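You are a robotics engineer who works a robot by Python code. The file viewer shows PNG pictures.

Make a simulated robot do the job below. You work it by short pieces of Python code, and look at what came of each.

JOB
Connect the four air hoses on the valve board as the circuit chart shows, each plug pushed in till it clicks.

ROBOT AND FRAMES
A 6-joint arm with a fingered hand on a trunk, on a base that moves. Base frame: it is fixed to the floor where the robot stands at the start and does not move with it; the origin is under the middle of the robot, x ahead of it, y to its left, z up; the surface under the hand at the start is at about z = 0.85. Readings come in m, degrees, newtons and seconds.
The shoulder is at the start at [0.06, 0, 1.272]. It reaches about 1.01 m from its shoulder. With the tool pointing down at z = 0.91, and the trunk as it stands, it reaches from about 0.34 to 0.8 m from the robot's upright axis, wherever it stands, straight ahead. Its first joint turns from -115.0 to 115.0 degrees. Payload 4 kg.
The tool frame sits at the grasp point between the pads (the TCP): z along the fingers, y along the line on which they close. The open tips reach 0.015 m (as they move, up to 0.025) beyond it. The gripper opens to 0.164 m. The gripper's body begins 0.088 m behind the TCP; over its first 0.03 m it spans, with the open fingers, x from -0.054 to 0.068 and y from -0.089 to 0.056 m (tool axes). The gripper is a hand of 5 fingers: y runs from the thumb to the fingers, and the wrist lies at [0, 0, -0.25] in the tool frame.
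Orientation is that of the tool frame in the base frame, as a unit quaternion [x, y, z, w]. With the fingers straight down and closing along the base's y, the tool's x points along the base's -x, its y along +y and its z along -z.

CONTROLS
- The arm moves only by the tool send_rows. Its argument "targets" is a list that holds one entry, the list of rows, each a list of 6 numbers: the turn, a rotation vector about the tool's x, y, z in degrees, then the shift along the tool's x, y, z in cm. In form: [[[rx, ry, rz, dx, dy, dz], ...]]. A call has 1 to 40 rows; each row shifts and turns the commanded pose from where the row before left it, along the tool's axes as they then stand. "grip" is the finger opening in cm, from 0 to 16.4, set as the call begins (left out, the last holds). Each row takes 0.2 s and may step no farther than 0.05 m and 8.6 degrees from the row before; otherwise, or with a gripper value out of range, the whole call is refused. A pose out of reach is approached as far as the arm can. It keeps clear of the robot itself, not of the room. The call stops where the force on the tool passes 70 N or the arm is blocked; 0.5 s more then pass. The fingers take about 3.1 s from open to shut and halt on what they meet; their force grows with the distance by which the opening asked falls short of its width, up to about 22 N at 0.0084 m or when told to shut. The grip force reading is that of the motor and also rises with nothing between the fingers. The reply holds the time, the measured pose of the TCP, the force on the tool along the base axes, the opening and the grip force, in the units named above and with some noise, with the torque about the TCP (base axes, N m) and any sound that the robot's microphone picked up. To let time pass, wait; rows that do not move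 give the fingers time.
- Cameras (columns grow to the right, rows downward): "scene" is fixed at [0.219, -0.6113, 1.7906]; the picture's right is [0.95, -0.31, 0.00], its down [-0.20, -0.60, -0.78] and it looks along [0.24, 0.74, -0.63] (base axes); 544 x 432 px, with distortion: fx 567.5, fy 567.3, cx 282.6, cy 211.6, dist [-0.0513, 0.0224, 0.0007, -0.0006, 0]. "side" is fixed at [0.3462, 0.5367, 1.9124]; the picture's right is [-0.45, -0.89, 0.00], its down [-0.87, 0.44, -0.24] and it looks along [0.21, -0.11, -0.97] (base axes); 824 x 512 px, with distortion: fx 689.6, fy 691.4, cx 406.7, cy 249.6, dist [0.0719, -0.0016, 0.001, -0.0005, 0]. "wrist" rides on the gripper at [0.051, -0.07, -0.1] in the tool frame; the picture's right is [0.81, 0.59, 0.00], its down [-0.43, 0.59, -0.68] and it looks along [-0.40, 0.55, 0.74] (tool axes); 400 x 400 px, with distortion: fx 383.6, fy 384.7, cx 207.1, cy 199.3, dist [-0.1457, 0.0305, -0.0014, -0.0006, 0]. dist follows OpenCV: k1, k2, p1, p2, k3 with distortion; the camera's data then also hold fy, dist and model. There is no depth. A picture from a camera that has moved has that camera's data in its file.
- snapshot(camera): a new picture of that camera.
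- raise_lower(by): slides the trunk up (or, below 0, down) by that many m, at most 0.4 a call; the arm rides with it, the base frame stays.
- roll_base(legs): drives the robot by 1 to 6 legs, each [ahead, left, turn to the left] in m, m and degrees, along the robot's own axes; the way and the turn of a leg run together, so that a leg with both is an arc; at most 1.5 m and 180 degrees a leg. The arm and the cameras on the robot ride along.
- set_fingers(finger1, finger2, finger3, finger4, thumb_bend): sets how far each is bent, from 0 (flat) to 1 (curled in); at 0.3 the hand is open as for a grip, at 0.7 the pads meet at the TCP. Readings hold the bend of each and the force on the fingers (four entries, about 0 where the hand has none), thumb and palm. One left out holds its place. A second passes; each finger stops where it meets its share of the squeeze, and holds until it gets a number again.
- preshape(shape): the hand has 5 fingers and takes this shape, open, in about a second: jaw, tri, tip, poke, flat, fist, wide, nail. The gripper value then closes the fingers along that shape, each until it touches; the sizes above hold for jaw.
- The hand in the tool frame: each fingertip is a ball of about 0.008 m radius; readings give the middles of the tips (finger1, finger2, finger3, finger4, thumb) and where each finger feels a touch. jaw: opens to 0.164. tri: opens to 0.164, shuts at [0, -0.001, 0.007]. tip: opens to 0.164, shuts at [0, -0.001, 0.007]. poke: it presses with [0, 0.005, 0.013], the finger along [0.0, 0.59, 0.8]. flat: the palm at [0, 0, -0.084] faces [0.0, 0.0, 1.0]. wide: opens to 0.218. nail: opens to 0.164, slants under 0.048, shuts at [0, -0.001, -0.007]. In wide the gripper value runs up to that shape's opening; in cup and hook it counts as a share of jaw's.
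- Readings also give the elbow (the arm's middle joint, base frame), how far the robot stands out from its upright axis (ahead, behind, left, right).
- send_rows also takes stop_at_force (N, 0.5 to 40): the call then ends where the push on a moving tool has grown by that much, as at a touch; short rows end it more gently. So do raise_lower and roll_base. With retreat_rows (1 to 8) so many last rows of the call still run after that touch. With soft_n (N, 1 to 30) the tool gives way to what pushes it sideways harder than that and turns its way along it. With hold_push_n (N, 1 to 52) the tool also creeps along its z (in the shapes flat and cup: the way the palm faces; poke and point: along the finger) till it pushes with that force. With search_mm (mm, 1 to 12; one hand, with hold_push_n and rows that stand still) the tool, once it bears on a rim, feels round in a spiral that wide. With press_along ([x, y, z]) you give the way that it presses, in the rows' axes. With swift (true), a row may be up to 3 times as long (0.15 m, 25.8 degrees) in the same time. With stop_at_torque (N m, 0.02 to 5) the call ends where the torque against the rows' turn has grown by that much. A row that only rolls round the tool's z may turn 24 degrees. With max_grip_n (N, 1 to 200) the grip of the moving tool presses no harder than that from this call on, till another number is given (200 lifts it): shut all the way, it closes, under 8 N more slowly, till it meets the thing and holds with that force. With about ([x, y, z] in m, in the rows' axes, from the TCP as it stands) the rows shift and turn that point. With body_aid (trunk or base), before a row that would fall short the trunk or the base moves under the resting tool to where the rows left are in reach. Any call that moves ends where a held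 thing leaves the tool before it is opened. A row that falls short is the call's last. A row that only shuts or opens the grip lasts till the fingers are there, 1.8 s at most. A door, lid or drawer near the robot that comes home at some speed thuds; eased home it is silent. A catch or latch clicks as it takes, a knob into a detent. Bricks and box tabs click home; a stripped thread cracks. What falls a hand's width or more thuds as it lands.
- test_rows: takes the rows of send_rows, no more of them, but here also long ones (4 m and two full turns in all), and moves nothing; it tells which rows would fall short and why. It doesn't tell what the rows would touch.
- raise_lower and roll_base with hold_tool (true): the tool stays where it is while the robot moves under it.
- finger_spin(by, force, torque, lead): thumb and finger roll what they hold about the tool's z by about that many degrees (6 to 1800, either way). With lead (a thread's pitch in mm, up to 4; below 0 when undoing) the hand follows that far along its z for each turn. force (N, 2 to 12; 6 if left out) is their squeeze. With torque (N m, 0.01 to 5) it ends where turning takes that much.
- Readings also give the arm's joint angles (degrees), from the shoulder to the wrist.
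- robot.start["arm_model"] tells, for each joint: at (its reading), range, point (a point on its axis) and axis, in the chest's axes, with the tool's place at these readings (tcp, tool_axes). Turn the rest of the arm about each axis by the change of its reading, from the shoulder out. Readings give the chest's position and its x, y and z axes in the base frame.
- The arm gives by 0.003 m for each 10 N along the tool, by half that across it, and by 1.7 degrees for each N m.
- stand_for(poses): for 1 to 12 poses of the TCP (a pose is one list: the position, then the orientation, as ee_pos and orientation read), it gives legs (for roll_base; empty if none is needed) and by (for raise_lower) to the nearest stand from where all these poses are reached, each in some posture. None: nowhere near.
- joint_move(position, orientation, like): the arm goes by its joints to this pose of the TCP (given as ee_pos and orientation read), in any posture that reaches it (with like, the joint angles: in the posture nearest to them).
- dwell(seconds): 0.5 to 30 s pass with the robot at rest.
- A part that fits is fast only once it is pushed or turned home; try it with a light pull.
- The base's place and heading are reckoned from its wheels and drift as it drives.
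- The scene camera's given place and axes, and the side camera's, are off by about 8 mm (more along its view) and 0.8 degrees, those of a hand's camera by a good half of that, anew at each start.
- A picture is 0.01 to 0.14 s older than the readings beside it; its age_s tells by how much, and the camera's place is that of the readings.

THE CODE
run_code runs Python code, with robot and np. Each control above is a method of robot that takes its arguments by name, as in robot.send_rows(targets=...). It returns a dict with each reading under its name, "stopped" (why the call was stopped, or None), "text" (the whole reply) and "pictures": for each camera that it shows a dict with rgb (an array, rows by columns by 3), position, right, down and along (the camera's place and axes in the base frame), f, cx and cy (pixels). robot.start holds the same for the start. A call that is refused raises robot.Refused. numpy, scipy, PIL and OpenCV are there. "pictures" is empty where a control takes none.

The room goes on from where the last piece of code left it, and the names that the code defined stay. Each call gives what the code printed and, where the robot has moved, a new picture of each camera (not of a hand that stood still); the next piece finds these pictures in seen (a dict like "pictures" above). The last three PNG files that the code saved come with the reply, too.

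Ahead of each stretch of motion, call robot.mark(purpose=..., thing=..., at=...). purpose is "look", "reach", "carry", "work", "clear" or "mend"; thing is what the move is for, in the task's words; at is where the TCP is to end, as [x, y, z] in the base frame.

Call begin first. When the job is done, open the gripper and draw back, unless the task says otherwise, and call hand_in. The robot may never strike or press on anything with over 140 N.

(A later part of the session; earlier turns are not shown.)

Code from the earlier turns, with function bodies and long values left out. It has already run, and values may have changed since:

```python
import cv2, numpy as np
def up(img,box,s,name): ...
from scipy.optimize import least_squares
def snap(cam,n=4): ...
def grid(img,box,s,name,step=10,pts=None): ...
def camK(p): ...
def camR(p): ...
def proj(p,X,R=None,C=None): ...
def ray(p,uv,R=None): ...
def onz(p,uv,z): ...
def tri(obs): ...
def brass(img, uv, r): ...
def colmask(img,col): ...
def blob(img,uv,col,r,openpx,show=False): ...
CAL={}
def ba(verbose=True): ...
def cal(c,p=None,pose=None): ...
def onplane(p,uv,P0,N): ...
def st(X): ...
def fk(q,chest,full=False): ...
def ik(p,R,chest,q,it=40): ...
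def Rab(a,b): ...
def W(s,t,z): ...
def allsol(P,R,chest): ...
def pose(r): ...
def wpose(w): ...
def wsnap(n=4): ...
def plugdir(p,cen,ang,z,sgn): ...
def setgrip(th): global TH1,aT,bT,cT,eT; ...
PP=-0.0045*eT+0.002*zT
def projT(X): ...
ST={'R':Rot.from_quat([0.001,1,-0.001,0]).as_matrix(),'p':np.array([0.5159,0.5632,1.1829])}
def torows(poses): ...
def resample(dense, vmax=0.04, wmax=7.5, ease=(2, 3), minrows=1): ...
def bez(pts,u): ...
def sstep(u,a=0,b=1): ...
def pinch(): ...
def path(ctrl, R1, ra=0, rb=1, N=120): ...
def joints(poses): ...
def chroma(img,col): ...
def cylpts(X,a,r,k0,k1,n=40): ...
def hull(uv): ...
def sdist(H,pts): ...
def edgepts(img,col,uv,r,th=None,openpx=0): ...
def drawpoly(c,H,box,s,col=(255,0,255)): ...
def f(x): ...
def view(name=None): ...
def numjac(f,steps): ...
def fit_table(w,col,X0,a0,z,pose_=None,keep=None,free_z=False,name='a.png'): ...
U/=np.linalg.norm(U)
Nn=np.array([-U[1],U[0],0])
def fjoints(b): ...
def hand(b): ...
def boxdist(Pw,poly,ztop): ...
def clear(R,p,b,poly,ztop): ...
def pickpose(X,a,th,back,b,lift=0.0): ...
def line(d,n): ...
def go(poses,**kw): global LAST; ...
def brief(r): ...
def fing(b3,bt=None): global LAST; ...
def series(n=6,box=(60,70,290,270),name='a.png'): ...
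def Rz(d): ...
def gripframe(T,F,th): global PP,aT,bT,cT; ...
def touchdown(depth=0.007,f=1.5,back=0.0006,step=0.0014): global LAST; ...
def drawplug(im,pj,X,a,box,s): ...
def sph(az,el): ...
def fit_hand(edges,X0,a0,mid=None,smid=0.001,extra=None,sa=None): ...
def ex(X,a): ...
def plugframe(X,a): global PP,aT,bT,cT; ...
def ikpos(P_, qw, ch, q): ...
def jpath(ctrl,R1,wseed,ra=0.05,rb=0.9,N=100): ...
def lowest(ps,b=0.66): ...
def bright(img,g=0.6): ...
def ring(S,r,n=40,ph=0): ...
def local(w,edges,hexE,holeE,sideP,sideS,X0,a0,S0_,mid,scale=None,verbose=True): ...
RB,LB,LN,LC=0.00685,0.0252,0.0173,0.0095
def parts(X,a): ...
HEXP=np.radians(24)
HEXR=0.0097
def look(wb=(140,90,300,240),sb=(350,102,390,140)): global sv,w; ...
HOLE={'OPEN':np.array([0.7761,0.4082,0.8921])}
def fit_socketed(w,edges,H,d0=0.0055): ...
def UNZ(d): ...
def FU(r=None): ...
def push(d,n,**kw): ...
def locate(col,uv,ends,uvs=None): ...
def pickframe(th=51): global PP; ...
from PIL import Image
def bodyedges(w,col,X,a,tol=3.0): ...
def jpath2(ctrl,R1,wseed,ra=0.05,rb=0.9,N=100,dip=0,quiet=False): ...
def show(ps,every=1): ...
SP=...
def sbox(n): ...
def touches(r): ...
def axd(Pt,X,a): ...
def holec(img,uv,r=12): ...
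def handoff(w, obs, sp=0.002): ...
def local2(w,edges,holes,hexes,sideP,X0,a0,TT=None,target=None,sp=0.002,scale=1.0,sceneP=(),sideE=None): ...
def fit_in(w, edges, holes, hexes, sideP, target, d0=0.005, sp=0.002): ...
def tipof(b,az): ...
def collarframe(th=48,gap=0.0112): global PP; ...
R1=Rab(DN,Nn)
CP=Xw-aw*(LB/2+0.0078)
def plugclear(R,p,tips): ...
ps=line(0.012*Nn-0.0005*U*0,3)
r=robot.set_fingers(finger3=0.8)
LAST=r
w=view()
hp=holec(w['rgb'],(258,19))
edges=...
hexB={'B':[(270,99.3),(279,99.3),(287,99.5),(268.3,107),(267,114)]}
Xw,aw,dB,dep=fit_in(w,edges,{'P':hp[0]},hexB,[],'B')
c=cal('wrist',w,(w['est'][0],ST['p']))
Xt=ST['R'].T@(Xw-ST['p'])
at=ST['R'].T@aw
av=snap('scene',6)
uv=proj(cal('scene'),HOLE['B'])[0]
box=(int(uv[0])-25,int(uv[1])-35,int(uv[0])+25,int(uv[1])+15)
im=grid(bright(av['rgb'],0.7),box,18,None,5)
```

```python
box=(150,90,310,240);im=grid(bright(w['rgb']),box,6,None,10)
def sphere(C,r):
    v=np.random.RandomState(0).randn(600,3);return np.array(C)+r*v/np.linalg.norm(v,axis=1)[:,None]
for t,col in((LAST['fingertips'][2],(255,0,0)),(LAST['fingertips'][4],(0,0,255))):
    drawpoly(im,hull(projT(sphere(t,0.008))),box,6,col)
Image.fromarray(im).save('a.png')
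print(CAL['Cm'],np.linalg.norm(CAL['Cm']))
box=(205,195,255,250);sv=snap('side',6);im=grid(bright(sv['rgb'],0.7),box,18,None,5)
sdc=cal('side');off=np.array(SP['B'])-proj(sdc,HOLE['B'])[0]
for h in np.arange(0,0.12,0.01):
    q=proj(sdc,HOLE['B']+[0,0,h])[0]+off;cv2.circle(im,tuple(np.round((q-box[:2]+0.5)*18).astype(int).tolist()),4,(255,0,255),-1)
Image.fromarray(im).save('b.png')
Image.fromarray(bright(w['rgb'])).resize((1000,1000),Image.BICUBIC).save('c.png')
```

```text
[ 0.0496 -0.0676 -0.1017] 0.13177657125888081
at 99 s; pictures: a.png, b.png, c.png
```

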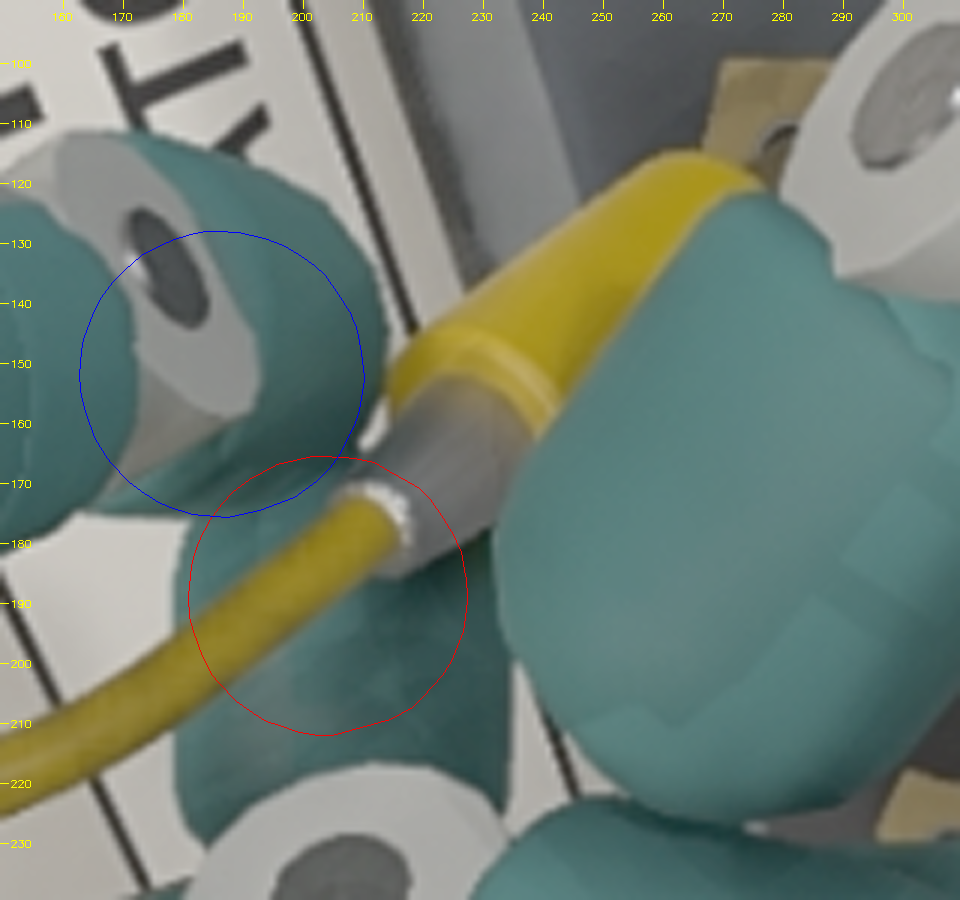

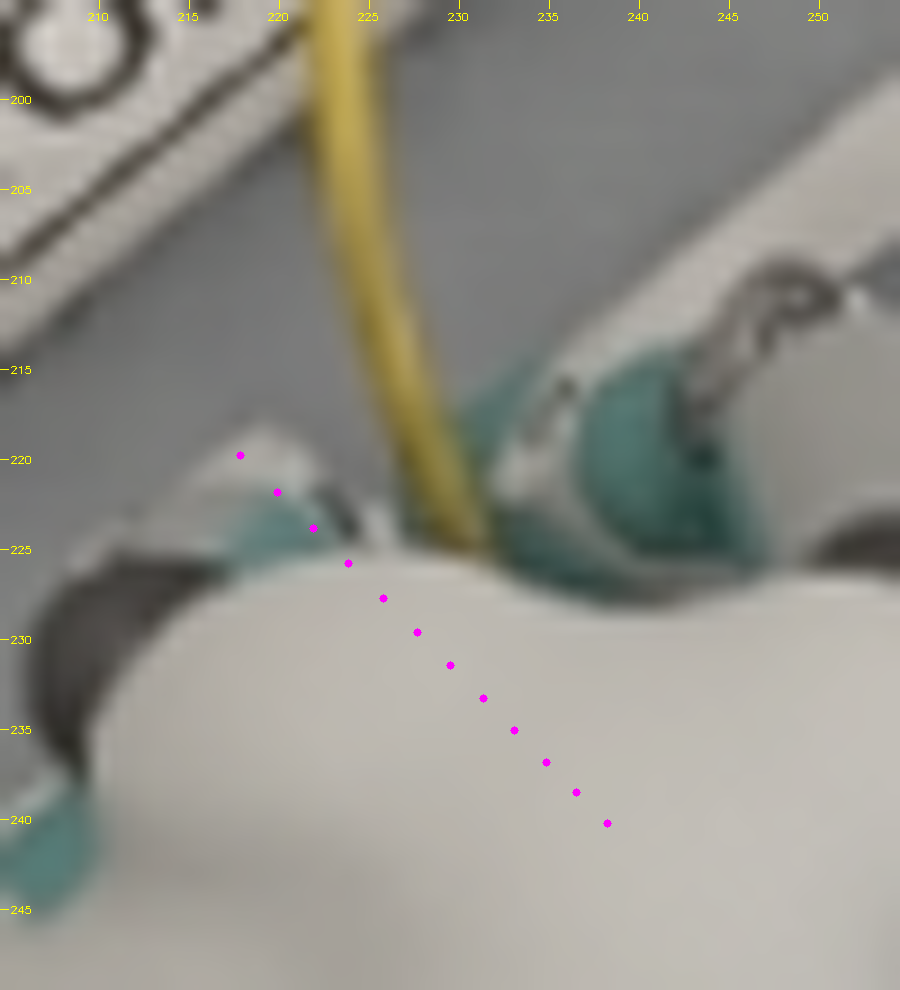

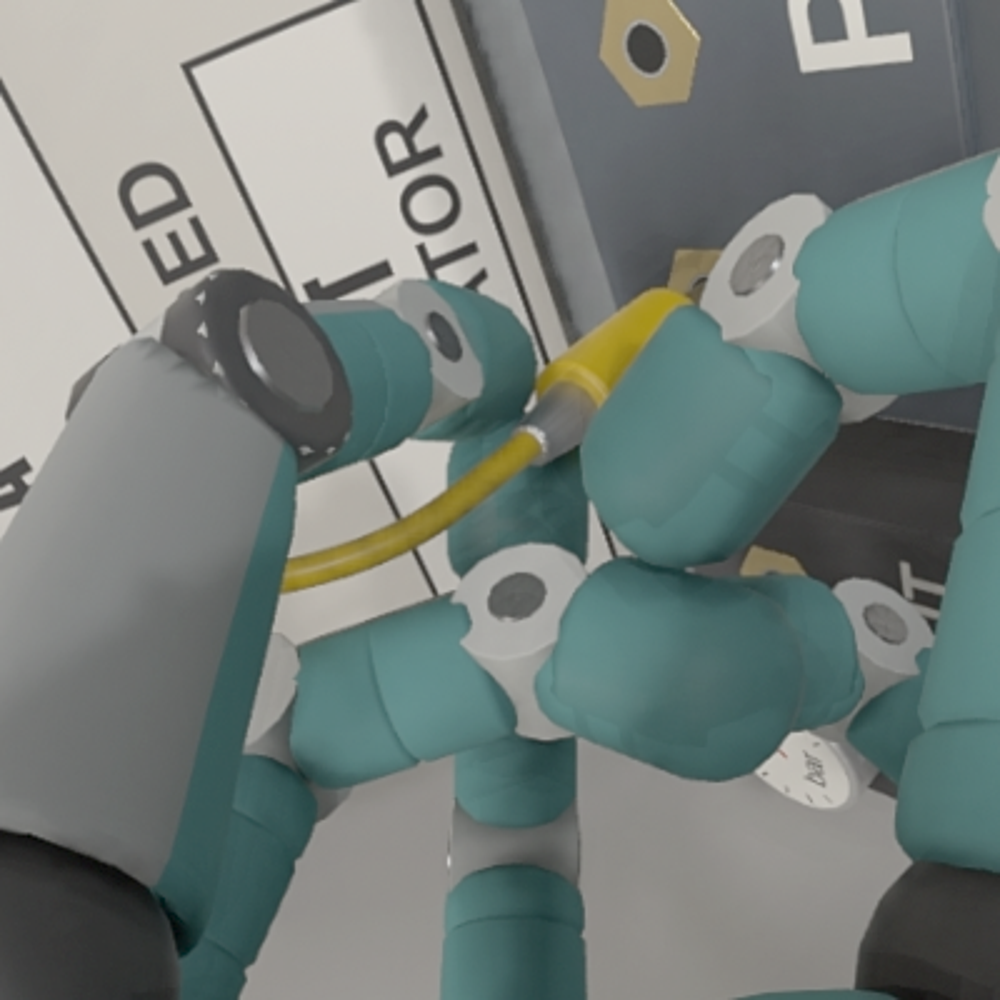

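```python
robot.mark(purpose='mend',thing='grip the collar of the second yellow plug, standing in port B',at=ST['p'].tolist())
r=robot.set_fingers(finger3=0.635,thumb_bend=0.675);LAST=r;brief(r);print(FU(r))
HX,HA=ST['R'].T@(Xw-ST['p']),ST['R'].T@aw
look((170,90,300,210),sbox('B'))
```

```text
{'t': 100.0, 'ee_pos': [0.7027, 0.6665, 0.9382], 'ft_force': [0.2, -0.8, -1.0], 'mean force': [0.03, 0.05, 0.36], 'ft_torque': [-0.02, 0.0, -0.02], 'grasp_force': 0.1, 'finger forces': [0.1, 0.0, 0.0, 0.0, 0.0, 0.1], 'joint angles': [-45.7, 59.6, 0.0, 82.3, -82.5, 27.9, -0.7]}
  bend [0.75, 0.75, 0.64, 1.0, 0.68] tips [-0.0119, 0.0169, 0.0061] [-0.0005, -0.0114, 0.0045] []
[-0.   0.   0.4]
at 100 s; pictures: scene, wrist, side, a.png, b.png
```

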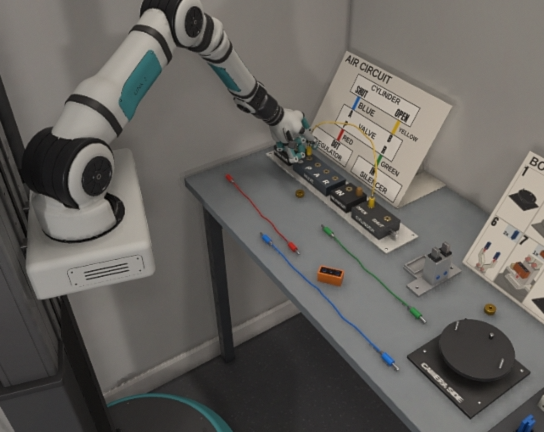

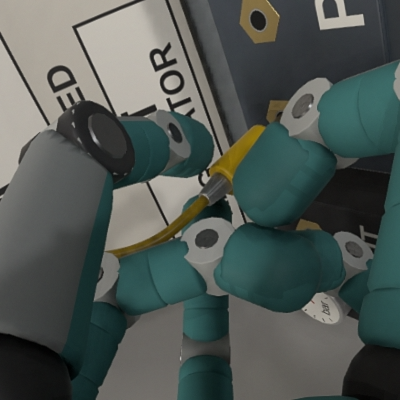

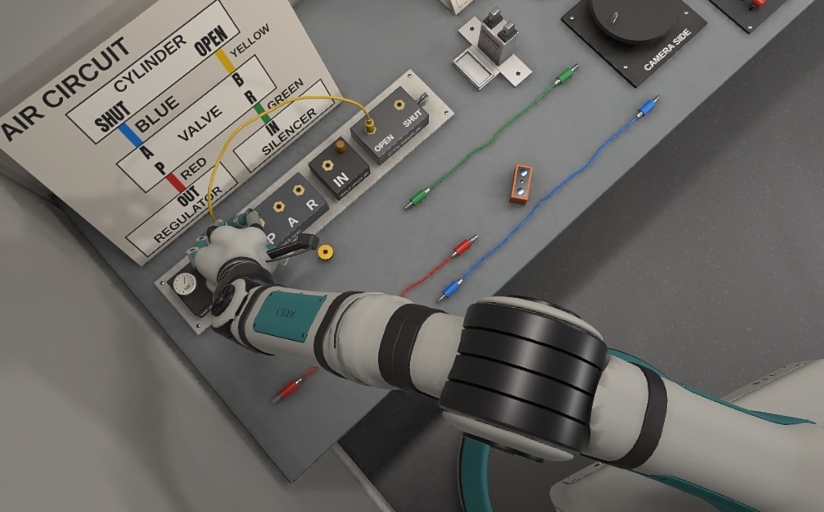

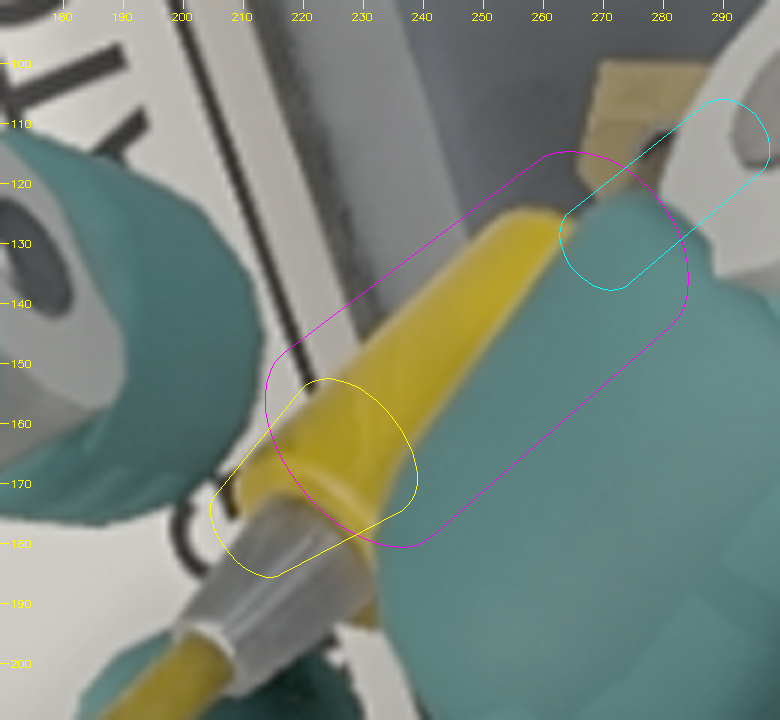

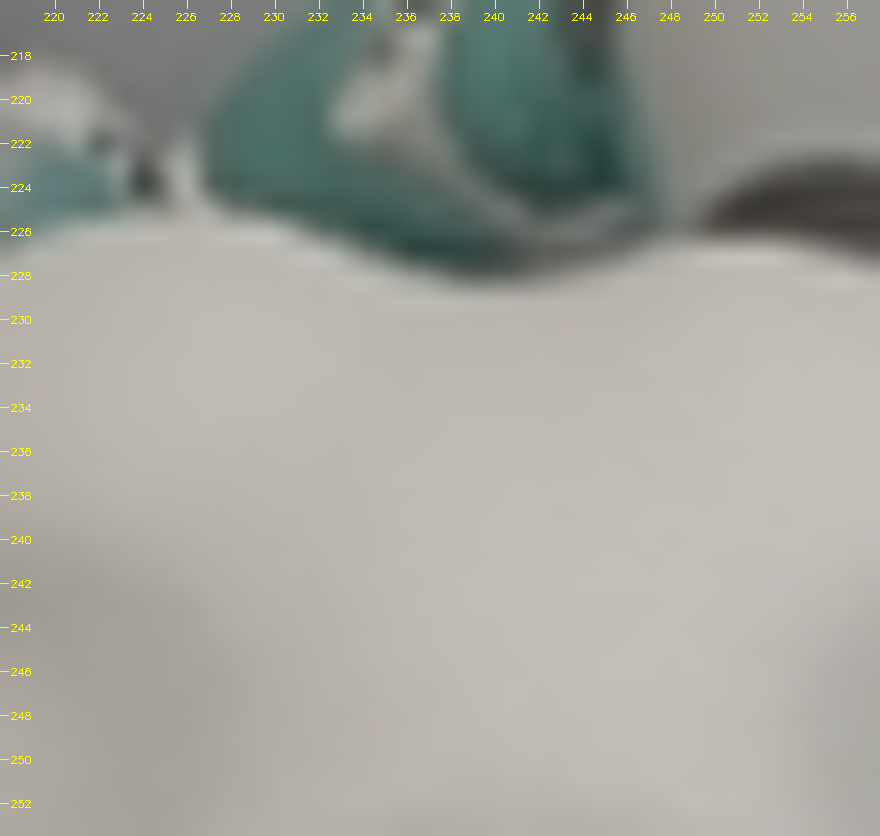

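```python
w=view();hp=holec(w['rgb'],(258,19))
grid(bright(w['rgb']),(180,95,295,220),8,'b.png',5)
edges={'body':[(208.8,171),(210.5,167),(215,162),(225,152),(237,139.5),(247,129),(253,124.5),(259,124),(264,125.5),(227,193.5),(232,194.3)],
 'collar':[(198.5,194.5),(204,186.5),(210,178),(208.5,205.5),(216,200.5),(224,194.5)]}
def fit_in(w,edges,holes,hexes,sideP,target,d0=0.004,sd=0.003,sp=0.002,dprior=None):
    Rt,pt=w['est'][0],w['cmd'][1];c=cal('wrist',w,(Rt,pt));sdc=cal('side')
    off=np.array(SP[target])-proj(sdc,HOLE[target])[0];dp=np.zeros(3) if dprior is None else dprior
    def geo(x):
        a=np.array([0,0,-1.])+x[1]*U+x[2]*Nn;a/=np.linalg.norm(a);d=x[3:6];return HOLE[target]+d+[0,0,-0.002]-a*(LB/2+LN-x[0]+0.002),a,d
    def f(x):
        X,a,d=geo(x);P_=parts(X,a)
        r=[sdist(hull(proj(c,P_[n])),np.array(E,float))/0.7 for n,E in edges.items()]
        for n,uv in holes.items(): r.append((proj(c,HOLE[n]+d)[0]-uv)/0.35)
        for n,E in hexes.items(): r.append(sdist(hull(proj(c,ring(HOLE[n]+d,HEXR,6,HEXP))),np.array(E,float))/0.7)
        for kk,uv,sg in sideP: r.append((proj(sdc,X-d+a*kk)[0]+off-uv)/sg)
        r+= [(d-dp)/sp,x[1:3]/0.25,[(x[0]-d0)/sd]]
        return np.concatenate(r)
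    stp=[1e-4,3e-3,3e-3,1e-4,1e-4,1e-4];s=least_squares(f,[d0,0,0,*dp],x_scale=np.array(stp)*10,loss='soft_l1',f_scale=1.5,jac=numjac(f,stp))
    X,a,d=geo(s.x);print('depth mm',(s.x[0]*1e3).round(1),'nose dir U,N deg',np.degrees(s.x[1:3]).round(1),'shift UNz',np.round([d@U*1e3,d@Nn*1e3,d[2]*1e3],1),'res',np.abs(s.fun).mean().round(2))
    return X,a,d,s.x[0]
for sd in (0.003,0.0002):
    Xw,aw,dB,dep=fit_in(w,edges,{'P':hp[0]},hexB,[],'B',0.0035,sd)
    Xt=ST['R'].T@(Xw-ST['p']);at=ST['R'].T@aw;print('collar pt',Xt-at*(LB/2+0.0078),PP,plugclear(ST['R'],ST['p'],[LAST['fingertips'][2],LAST['fingertips'][4]]))
box=(180,95,295,220);im=grid(bright(w['rgb']),box,8,None,10);c=cal('wrist',w,(w['est'][0],ST['p']));drawplug(im,lambda Q:proj(c,Q),Xw,aw,box,8);Image.fromarray(im).save('a.png')
av=snap('scene',6);uv=proj(cal('scene'),HOLE['B'])[0]
box=(int(uv[0])-25,int(uv[1])-35,int(uv[0])+25,int(uv[1])+15);im=grid(bright(av['rgb'],0.7),box,18,None,5);drawplug(im,lambda Q:proj(cal('scene'),Q-dB),Xw,aw,box,18);Image.fromarray(im).save('c.png')
```

```text
depth mm 4.2 nose dir U,N deg [ 8.5 -4. ] shift UNz [-2.2  3.2 -0.2] res 0.85
collar pt [-0.0036  0.007   0.001 ] [-0.0031  0.0008  0.0026] [np.float64(2.1), np.float64(5.7)]
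depth mm 3.5 nose dir U,N deg [ 7.3 -2.3] shift UNz [-2.3  3.4 -0.5] res 0.86
collar pt [-0.0029  0.0062 -0.    ] [-0.0031  0.0008  0.0026] [np.float64(3.2), np.float64(5.1)]
at 100 s; pictures: b.png, a.png, c.png
```

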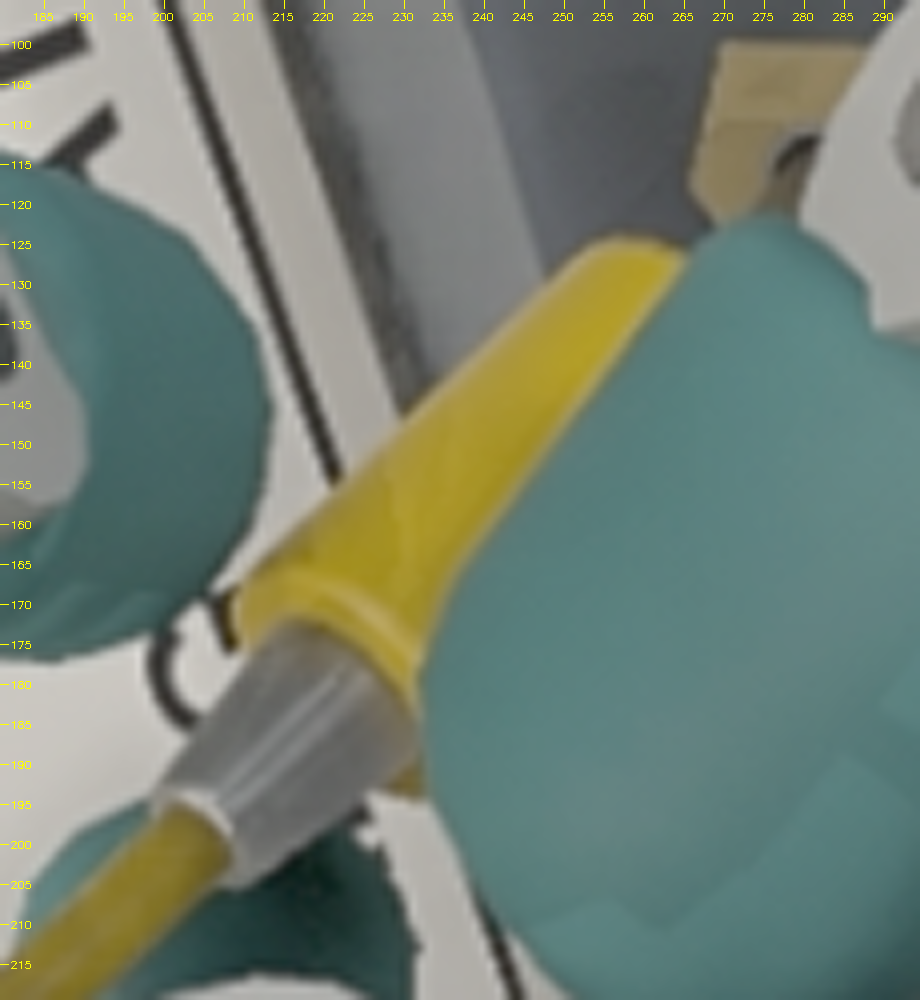

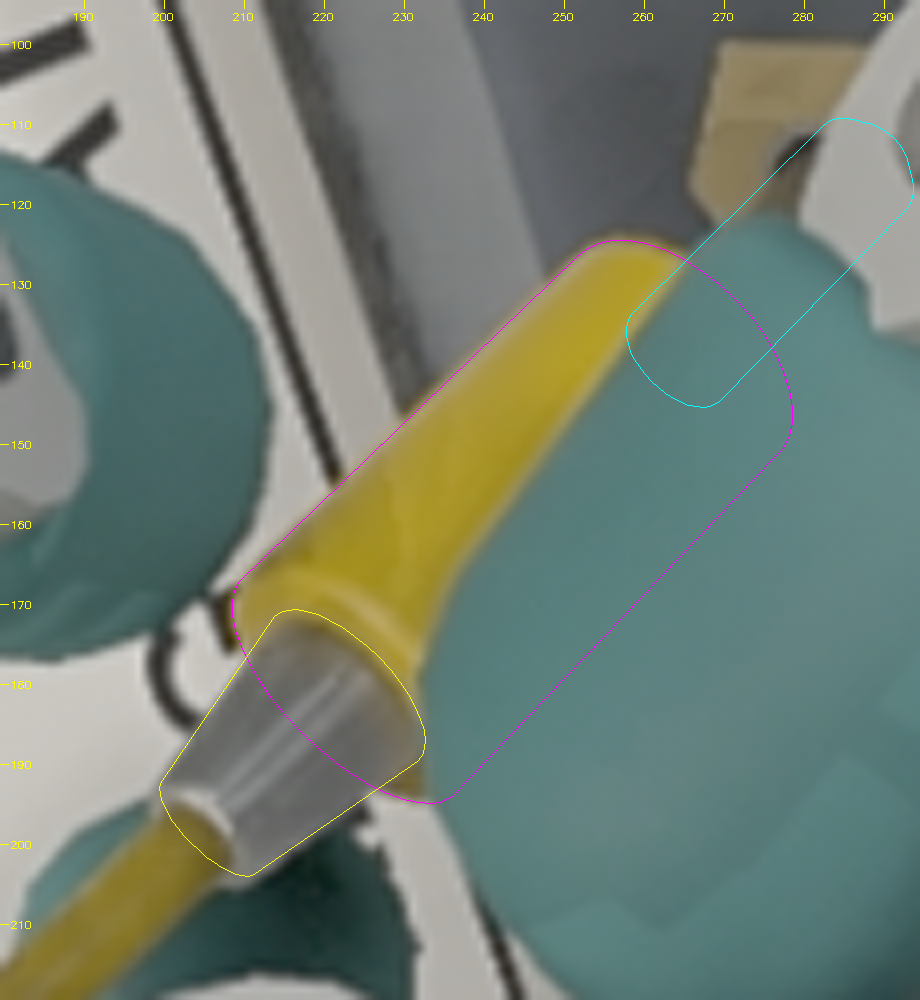

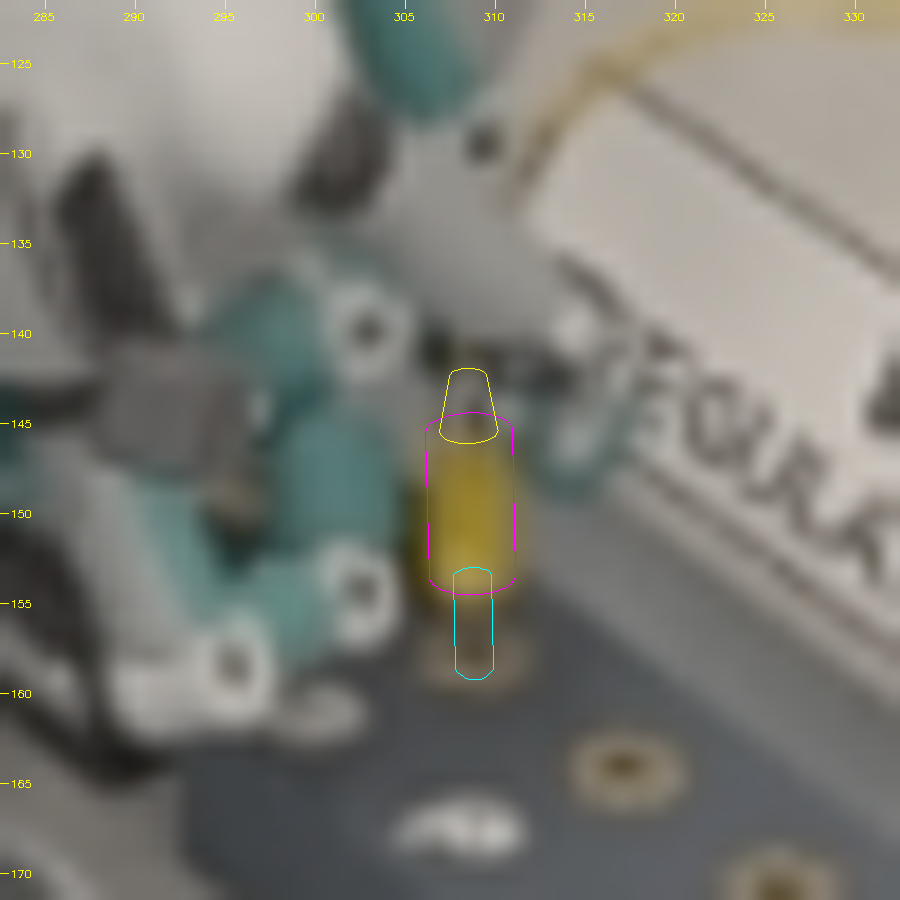

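```python
Xw,aw,dB,dep=fit_in(w,edges,{'P':hp[0]},hexB,[],'B',0.0038,0.0005)
Hc=HOLE['B']+dB
def unz(v): return np.round([v@U*1e3,v@Nn*1e3,v[2]*1e3],1)
CP=Xw-aw*(LB/2+0.0078);print('collar',unz(CP-Hc),'ledge',unz(Xw-aw*LB/2-Hc))
for n,t in (('T',(-0.0005,-0.0114,0.0047)),('F.635',(-0.0119,0.0169,0.0061)),('F.68',(-0.0082,0.0118,0.004)),('F.71',(-0.0045,0.0062,0.0005)),('F.745',(-0.002,0.0017,-0.0028))):
    print(n,unz(ST['p']+ST['R']@np.array(t)-Hc))
```

```text
depth mm 3.9 nose dir U,N deg [ 8.  -3.2] shift UNz [-2.2  3.3 -0.3] res 0.85
collar [-6.7  2.7 45.8] ledge [-5.6  2.3 38.1]
T [11.9  5.3 46.7]
F.635 [-17.8  11.8  43.8]
F.68 [-12.3   8.1  44.7]
F.71 [-6.6  3.7 46.8]
F.745 [-2.2  0.1 49. ]
at 100 s; pictures: none, as the robot has not moved
```

```python
robot.mark(purpose='mend',thing='grip the collar of the second yellow plug, standing in port B',at=(ST['p']-0.007*U-0.004*Nn).tolist())
ps=line(-0.007*U-0.004*Nn+np.array([0,0,-0.0012]),2);r=go(ps+[ps[-1]])
r=robot.set_fingers(finger3=0.8);LAST=r;brief(r);print(FU(r))
HX,HA=ST['R'].T@(Xw-ST['p']),ST['R'].T@aw
look((170,90,300,210),sbox('B'))
```

```text
{'t': 101.3, 'ee_pos': [0.6949, 0.6731, 0.9364], 'ft_force': [-0.8, 0.0, 0.8], 'ft_torque': [0.0, 0.02, -0.02], 'grasp_force': 0.6, 'finger forces': [0.1, 0.0, 0.1, 0.0, 0.3, 0.1], 'joint angles': [-46.5, 59.6, 0.0, 82.5, -82.3, 28.4, -0.2]}
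  bend [0.75, 0.75, 0.63, 1.0, 0.66] tips [-0.0131, 0.0177, 0.0069] [-0.0004, -0.008, 0.0002] []
read-cmd mm [-2.7 -0.8 -0.4] deg [0.14 0.19 0.26]
{'t': 102.9, 'ee_pos': [0.6953, 0.673, 0.938], 'ft_force': [-0.6, -0.2, 3.0], 'mean force': [-0.14, -0.14, 2.4], 'ft_torque': [0.0, -0.05, 0.02], 'grasp_force': 6.8, 'finger forces': [0.1, 0.0, 6.3, 0.0, 8.2, 0.0], 'joint angles': [-46.5, 59.5, 0.0, 82.5, -82.3, 28.4, -0.2]}
  bend [0.75, 0.75, 0.71, 1.0, 0.68] tips [-0.0045, 0.0087, 0.0015] [-0.0001, -0.0079, 0.003] [('touch', [None, None, [-0.004, 0.0043, 0.0084], None, [-0.0009, -0.0051, 0.0065]])]
[ 0.1 -0.2  2.4]
at 104 s; pictures: scene, wrist, side, a.png, b.png
```

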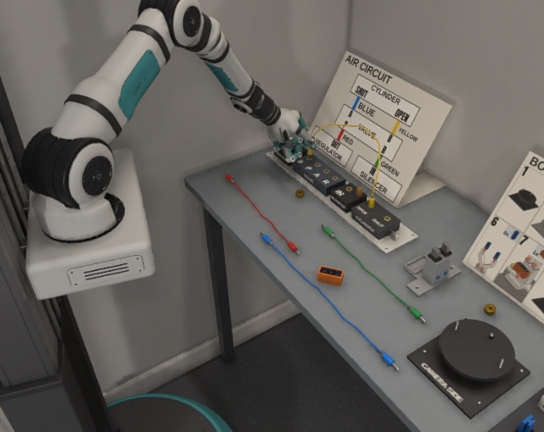

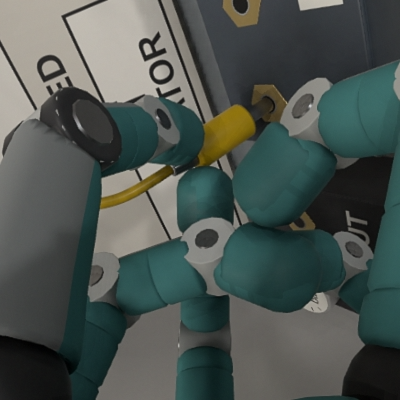

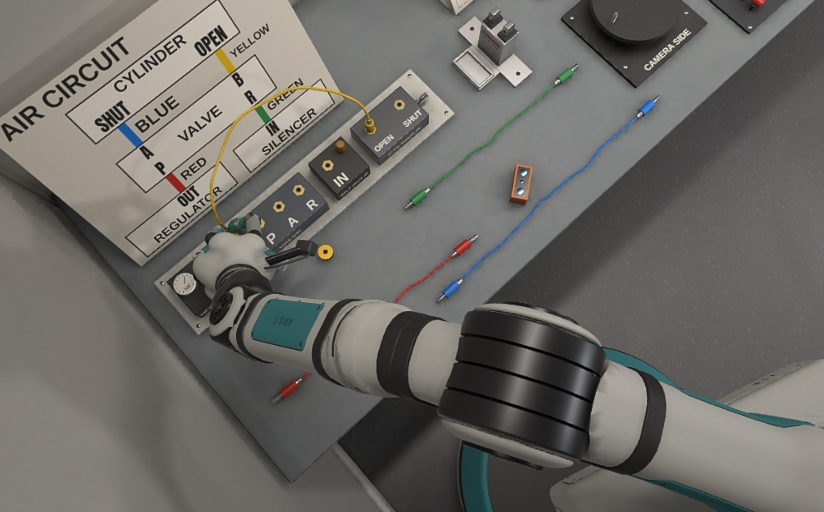

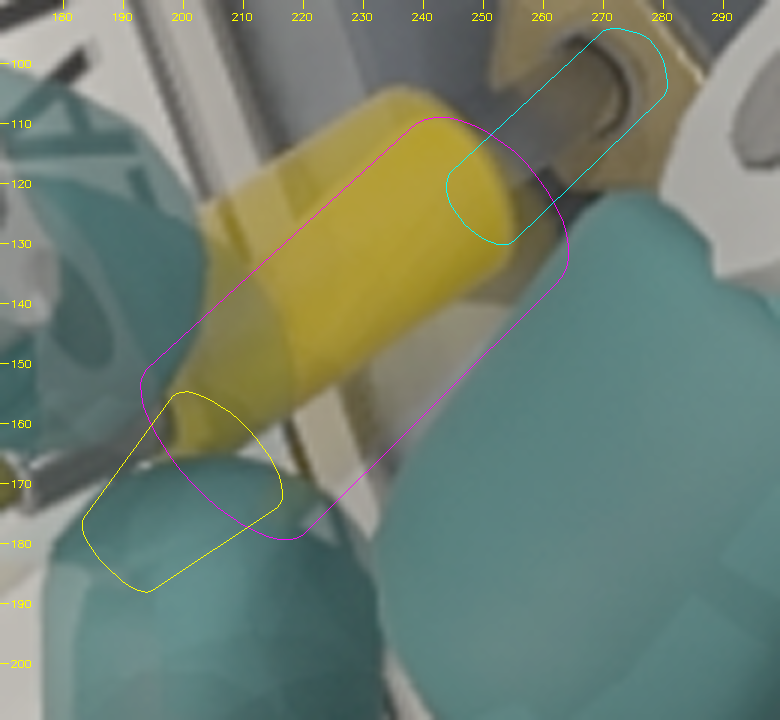

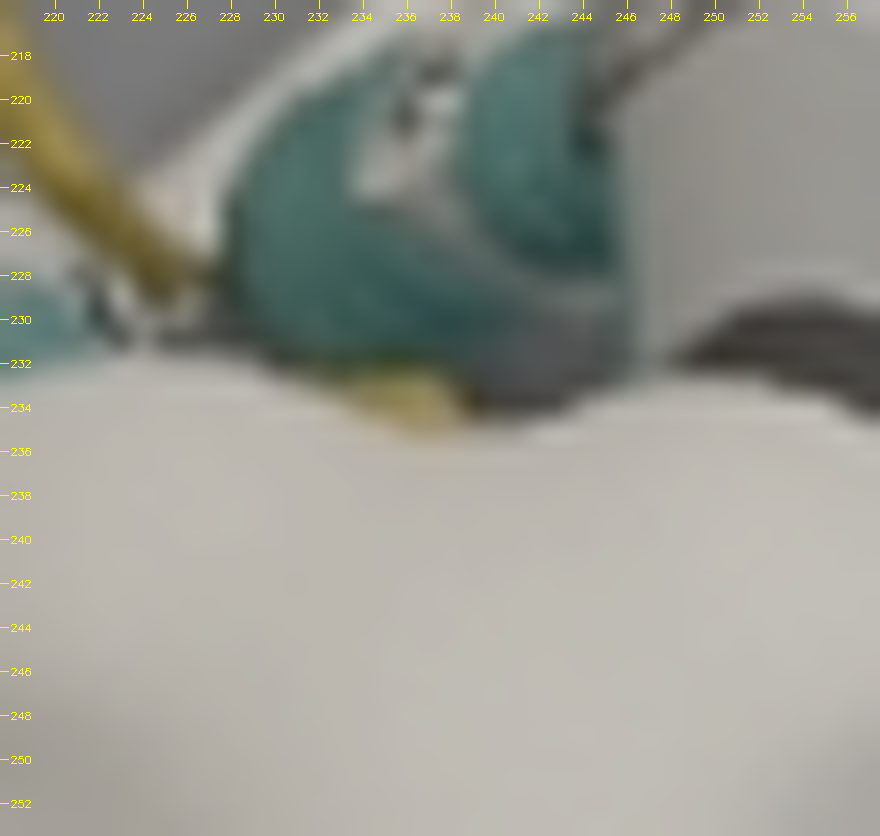

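```python
ims=[]
for i in range(4):
    p=robot.snapshot(camera='wrist');ims.append(grid(bright(p['pictures']['wrist']['rgb']),(140,80,300,220),4,None,10));print({k:v for k,v in p.items() if k in('t','text')})
Image.fromarray(np.vstack([np.hstack(ims[:2]),np.hstack(ims[2:])])).save('a.png')
```

```text
{'text': 'taken'}
{'text': 'taken'}
{'text': 'taken'}
{'text': 'taken'}
at 104 s; pictures: a.png
```

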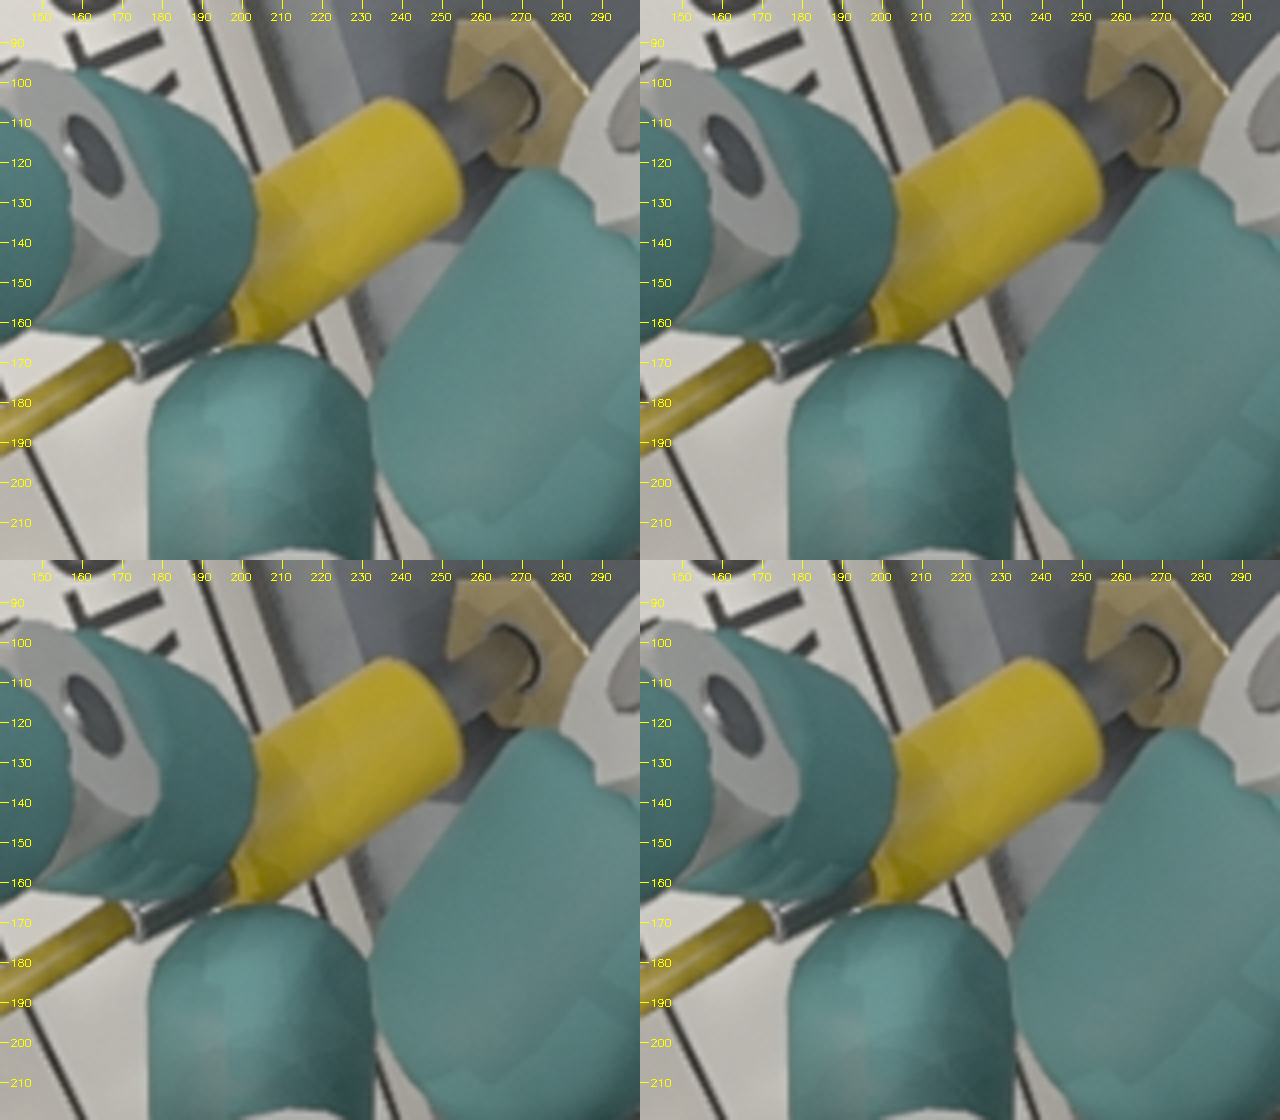

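```python
r=robot.dwell(seconds=0.5);LAST=r;brief(r);print(FU(r))
w=view();hp=holec(w['rgb'],(241,5),8) if False else None
E=edgepts(w['rgb'],'yellow',(225,135),45);E=E[(sdist(hull(E),E)<0.7)&(E[:,0]>207)&(E[:,1]<163)]
edges={'body':E[::3],'collar':[(174,175),(183,171.3),(190,168.3),(172,168)],'nose':[(250,105.5),(257,101),(256,120.5),(263,116.3)]}
hexB={'B':[(254,84),(252.7,93),(251.3,101),(264,120),(272,121),(262,84),(272,84.5),(279,94.5),(286,104)]}
Xw,aw,dB,dep=fit_in(w,edges,{},hexB,[(-LB/2-LC,(225.8,229),1.0)],'B',0.005,0.003,sp=0.001,dprior=dB+0.0012*Nn)
Hc=HOLE['B']+dB;print('collar',unz(Xw-aw*(LB/2+0.0078)-Hc),'ledge',unz(Xw-aw*LB/2-Hc))
for k in (2,4): print(unz(ST['p']+ST['R']@np.array(r['fingertips'][k])-Hc),None if r['touch'][k] is None else unz(ST['p']+ST['R']@np.array(r['touch'][k])-Hc))
box=(160,70,300,200);im=grid(bright(w['rgb']),box,7,None,10);c=cal('wrist',w,(w['est'][0],ST['p']));drawplug(im,lambda Q:proj(c,Q),Xw,aw,box,7);drawpoly(im,hull(proj(c,ring(Hc,HEXR,6,HEXP))),box,7);Image.fromarray(im).save('a.png')
```

```text
{'t': 104.1, 'ee_pos': [0.6953, 0.6726, 0.9377], 'ft_force': [-0.8, -0.2, 2.8], 'mean force': [-0.28, -0.8, 1.07], 'ft_torque': [-0.02, -0.01, -0.01], 'grasp_force': 2.6, 'finger forces': [0.0, 0.1, 0.0, 0.1, 5.4, 0.0], 'joint angles': [-46.5, 59.5, 0.0, 82.5, -82.3, 28.4, -0.2]}
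  bend [0.75, 0.75, 0.75, 1.0, 0.68] tips [0.0003, 0.0005, -0.0014] [0.0003, -0.01, 0.0045] [('touch', [None, None, None, None, [-0.0004, -0.0066, 0.0069]])]
[ 0.7 -0.5  1.1]
depth mm 3.9 nose dir U,N deg [  8.9 -10.2] shift UNz [-2.5  5.4 -1.3] res 2.01
collar [-7.3  8.4 45.1] ledge [-6.1  7.1 37.5]
[-6.9 -6.7 46.8] None
[ 4.  -1.7 45.7] [ 1.   0.  43.3]
at 105 s; pictures: scene, wrist, side, a.png
```

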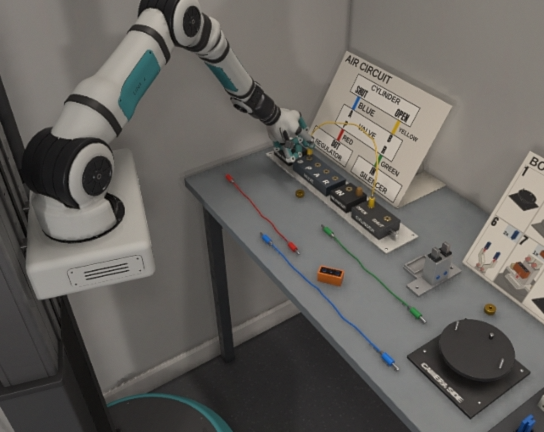

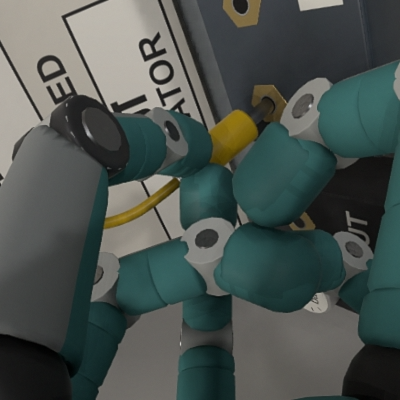

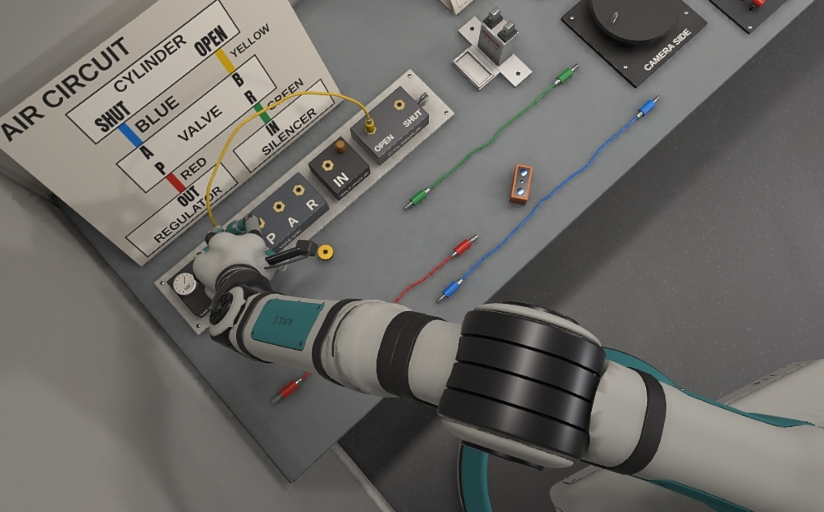

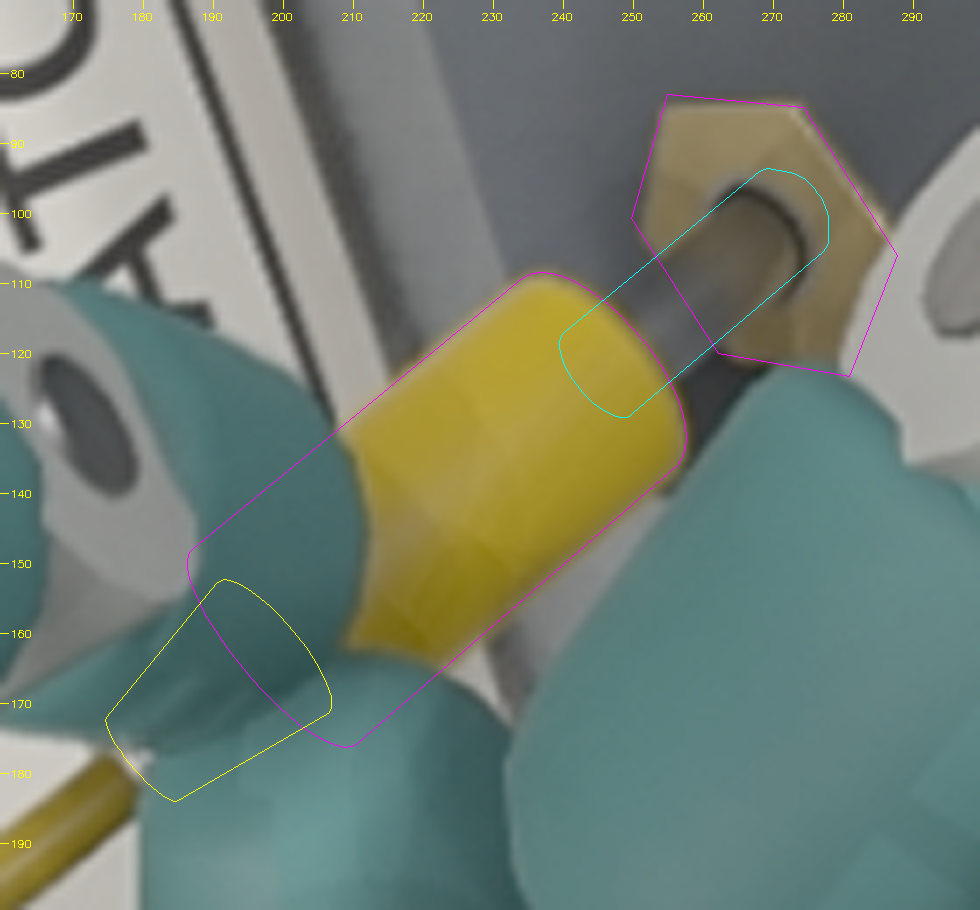

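```python
robot.mark(purpose='mend',thing='grip the collar of the second yellow plug, standing in port B',at=(ST['p']+0.003*Nn).tolist())
r=robot.set_fingers(finger3=0.64,thumb_bend=0.65);LAST=r;brief(r)
ps=line(0.003*Nn,2);r=go(ps+[ps[-1]],max_grip_n=7)
w=view();grid(bright(w['rgb']),(170,80,300,210),8,'a.png',5)
sv=snap('side',4);grid(bright(sv['rgb'],0.7),(205,195,255,250),18,'b.png',5)
```

```text
{'t': 105.8, 'ee_pos': [0.6958, 0.6733, 0.937], 'ft_force': [-0.7, -0.1, -0.5], 'mean force': [-0.07, 0.12, 0.29], 'ft_torque': [0.0, 0.01, 0.02], 'grasp_force': 0.1, 'finger forces': [0.0, 0.0, 0.1, 0.0, 0.0, 0.0], 'joint angles': [-46.5, 59.6, 0.0, 82.5, -82.3, 28.4, -0.2]}
  bend [0.75, 0.75, 0.64, 1.0, 0.66] tips [-0.0111, 0.017, 0.0072] [-0.0007, -0.0157, 0.0044] []
{'t': 106.5, 'ee_pos': [0.6991, 0.6746, 0.9362], 'ft_force': [-0.1, 0.4, 0.4], 'ft_torque': [-0.01, -0.06, -0.01], 'grasp_force': 0.1, 'finger forces': [0.0, 0.0, 0.0, 0.1, 0.1, 0.1], 'joint angles': [-46.4, 59.9, 0.0, 81.8, -81.6, 28.3, -1.0]}
  bend [0.75, 0.75, 0.64, 1.0, 0.66] tips [-0.0111, 0.017, 0.0072] [-0.0001, -0.0136, 0.003] []
read-cmd mm [-1.3 -0.2 -0.6] deg [0.17 0.08 0.27]
at 107 s; pictures: scene, wrist, side, a.png, b.png
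```

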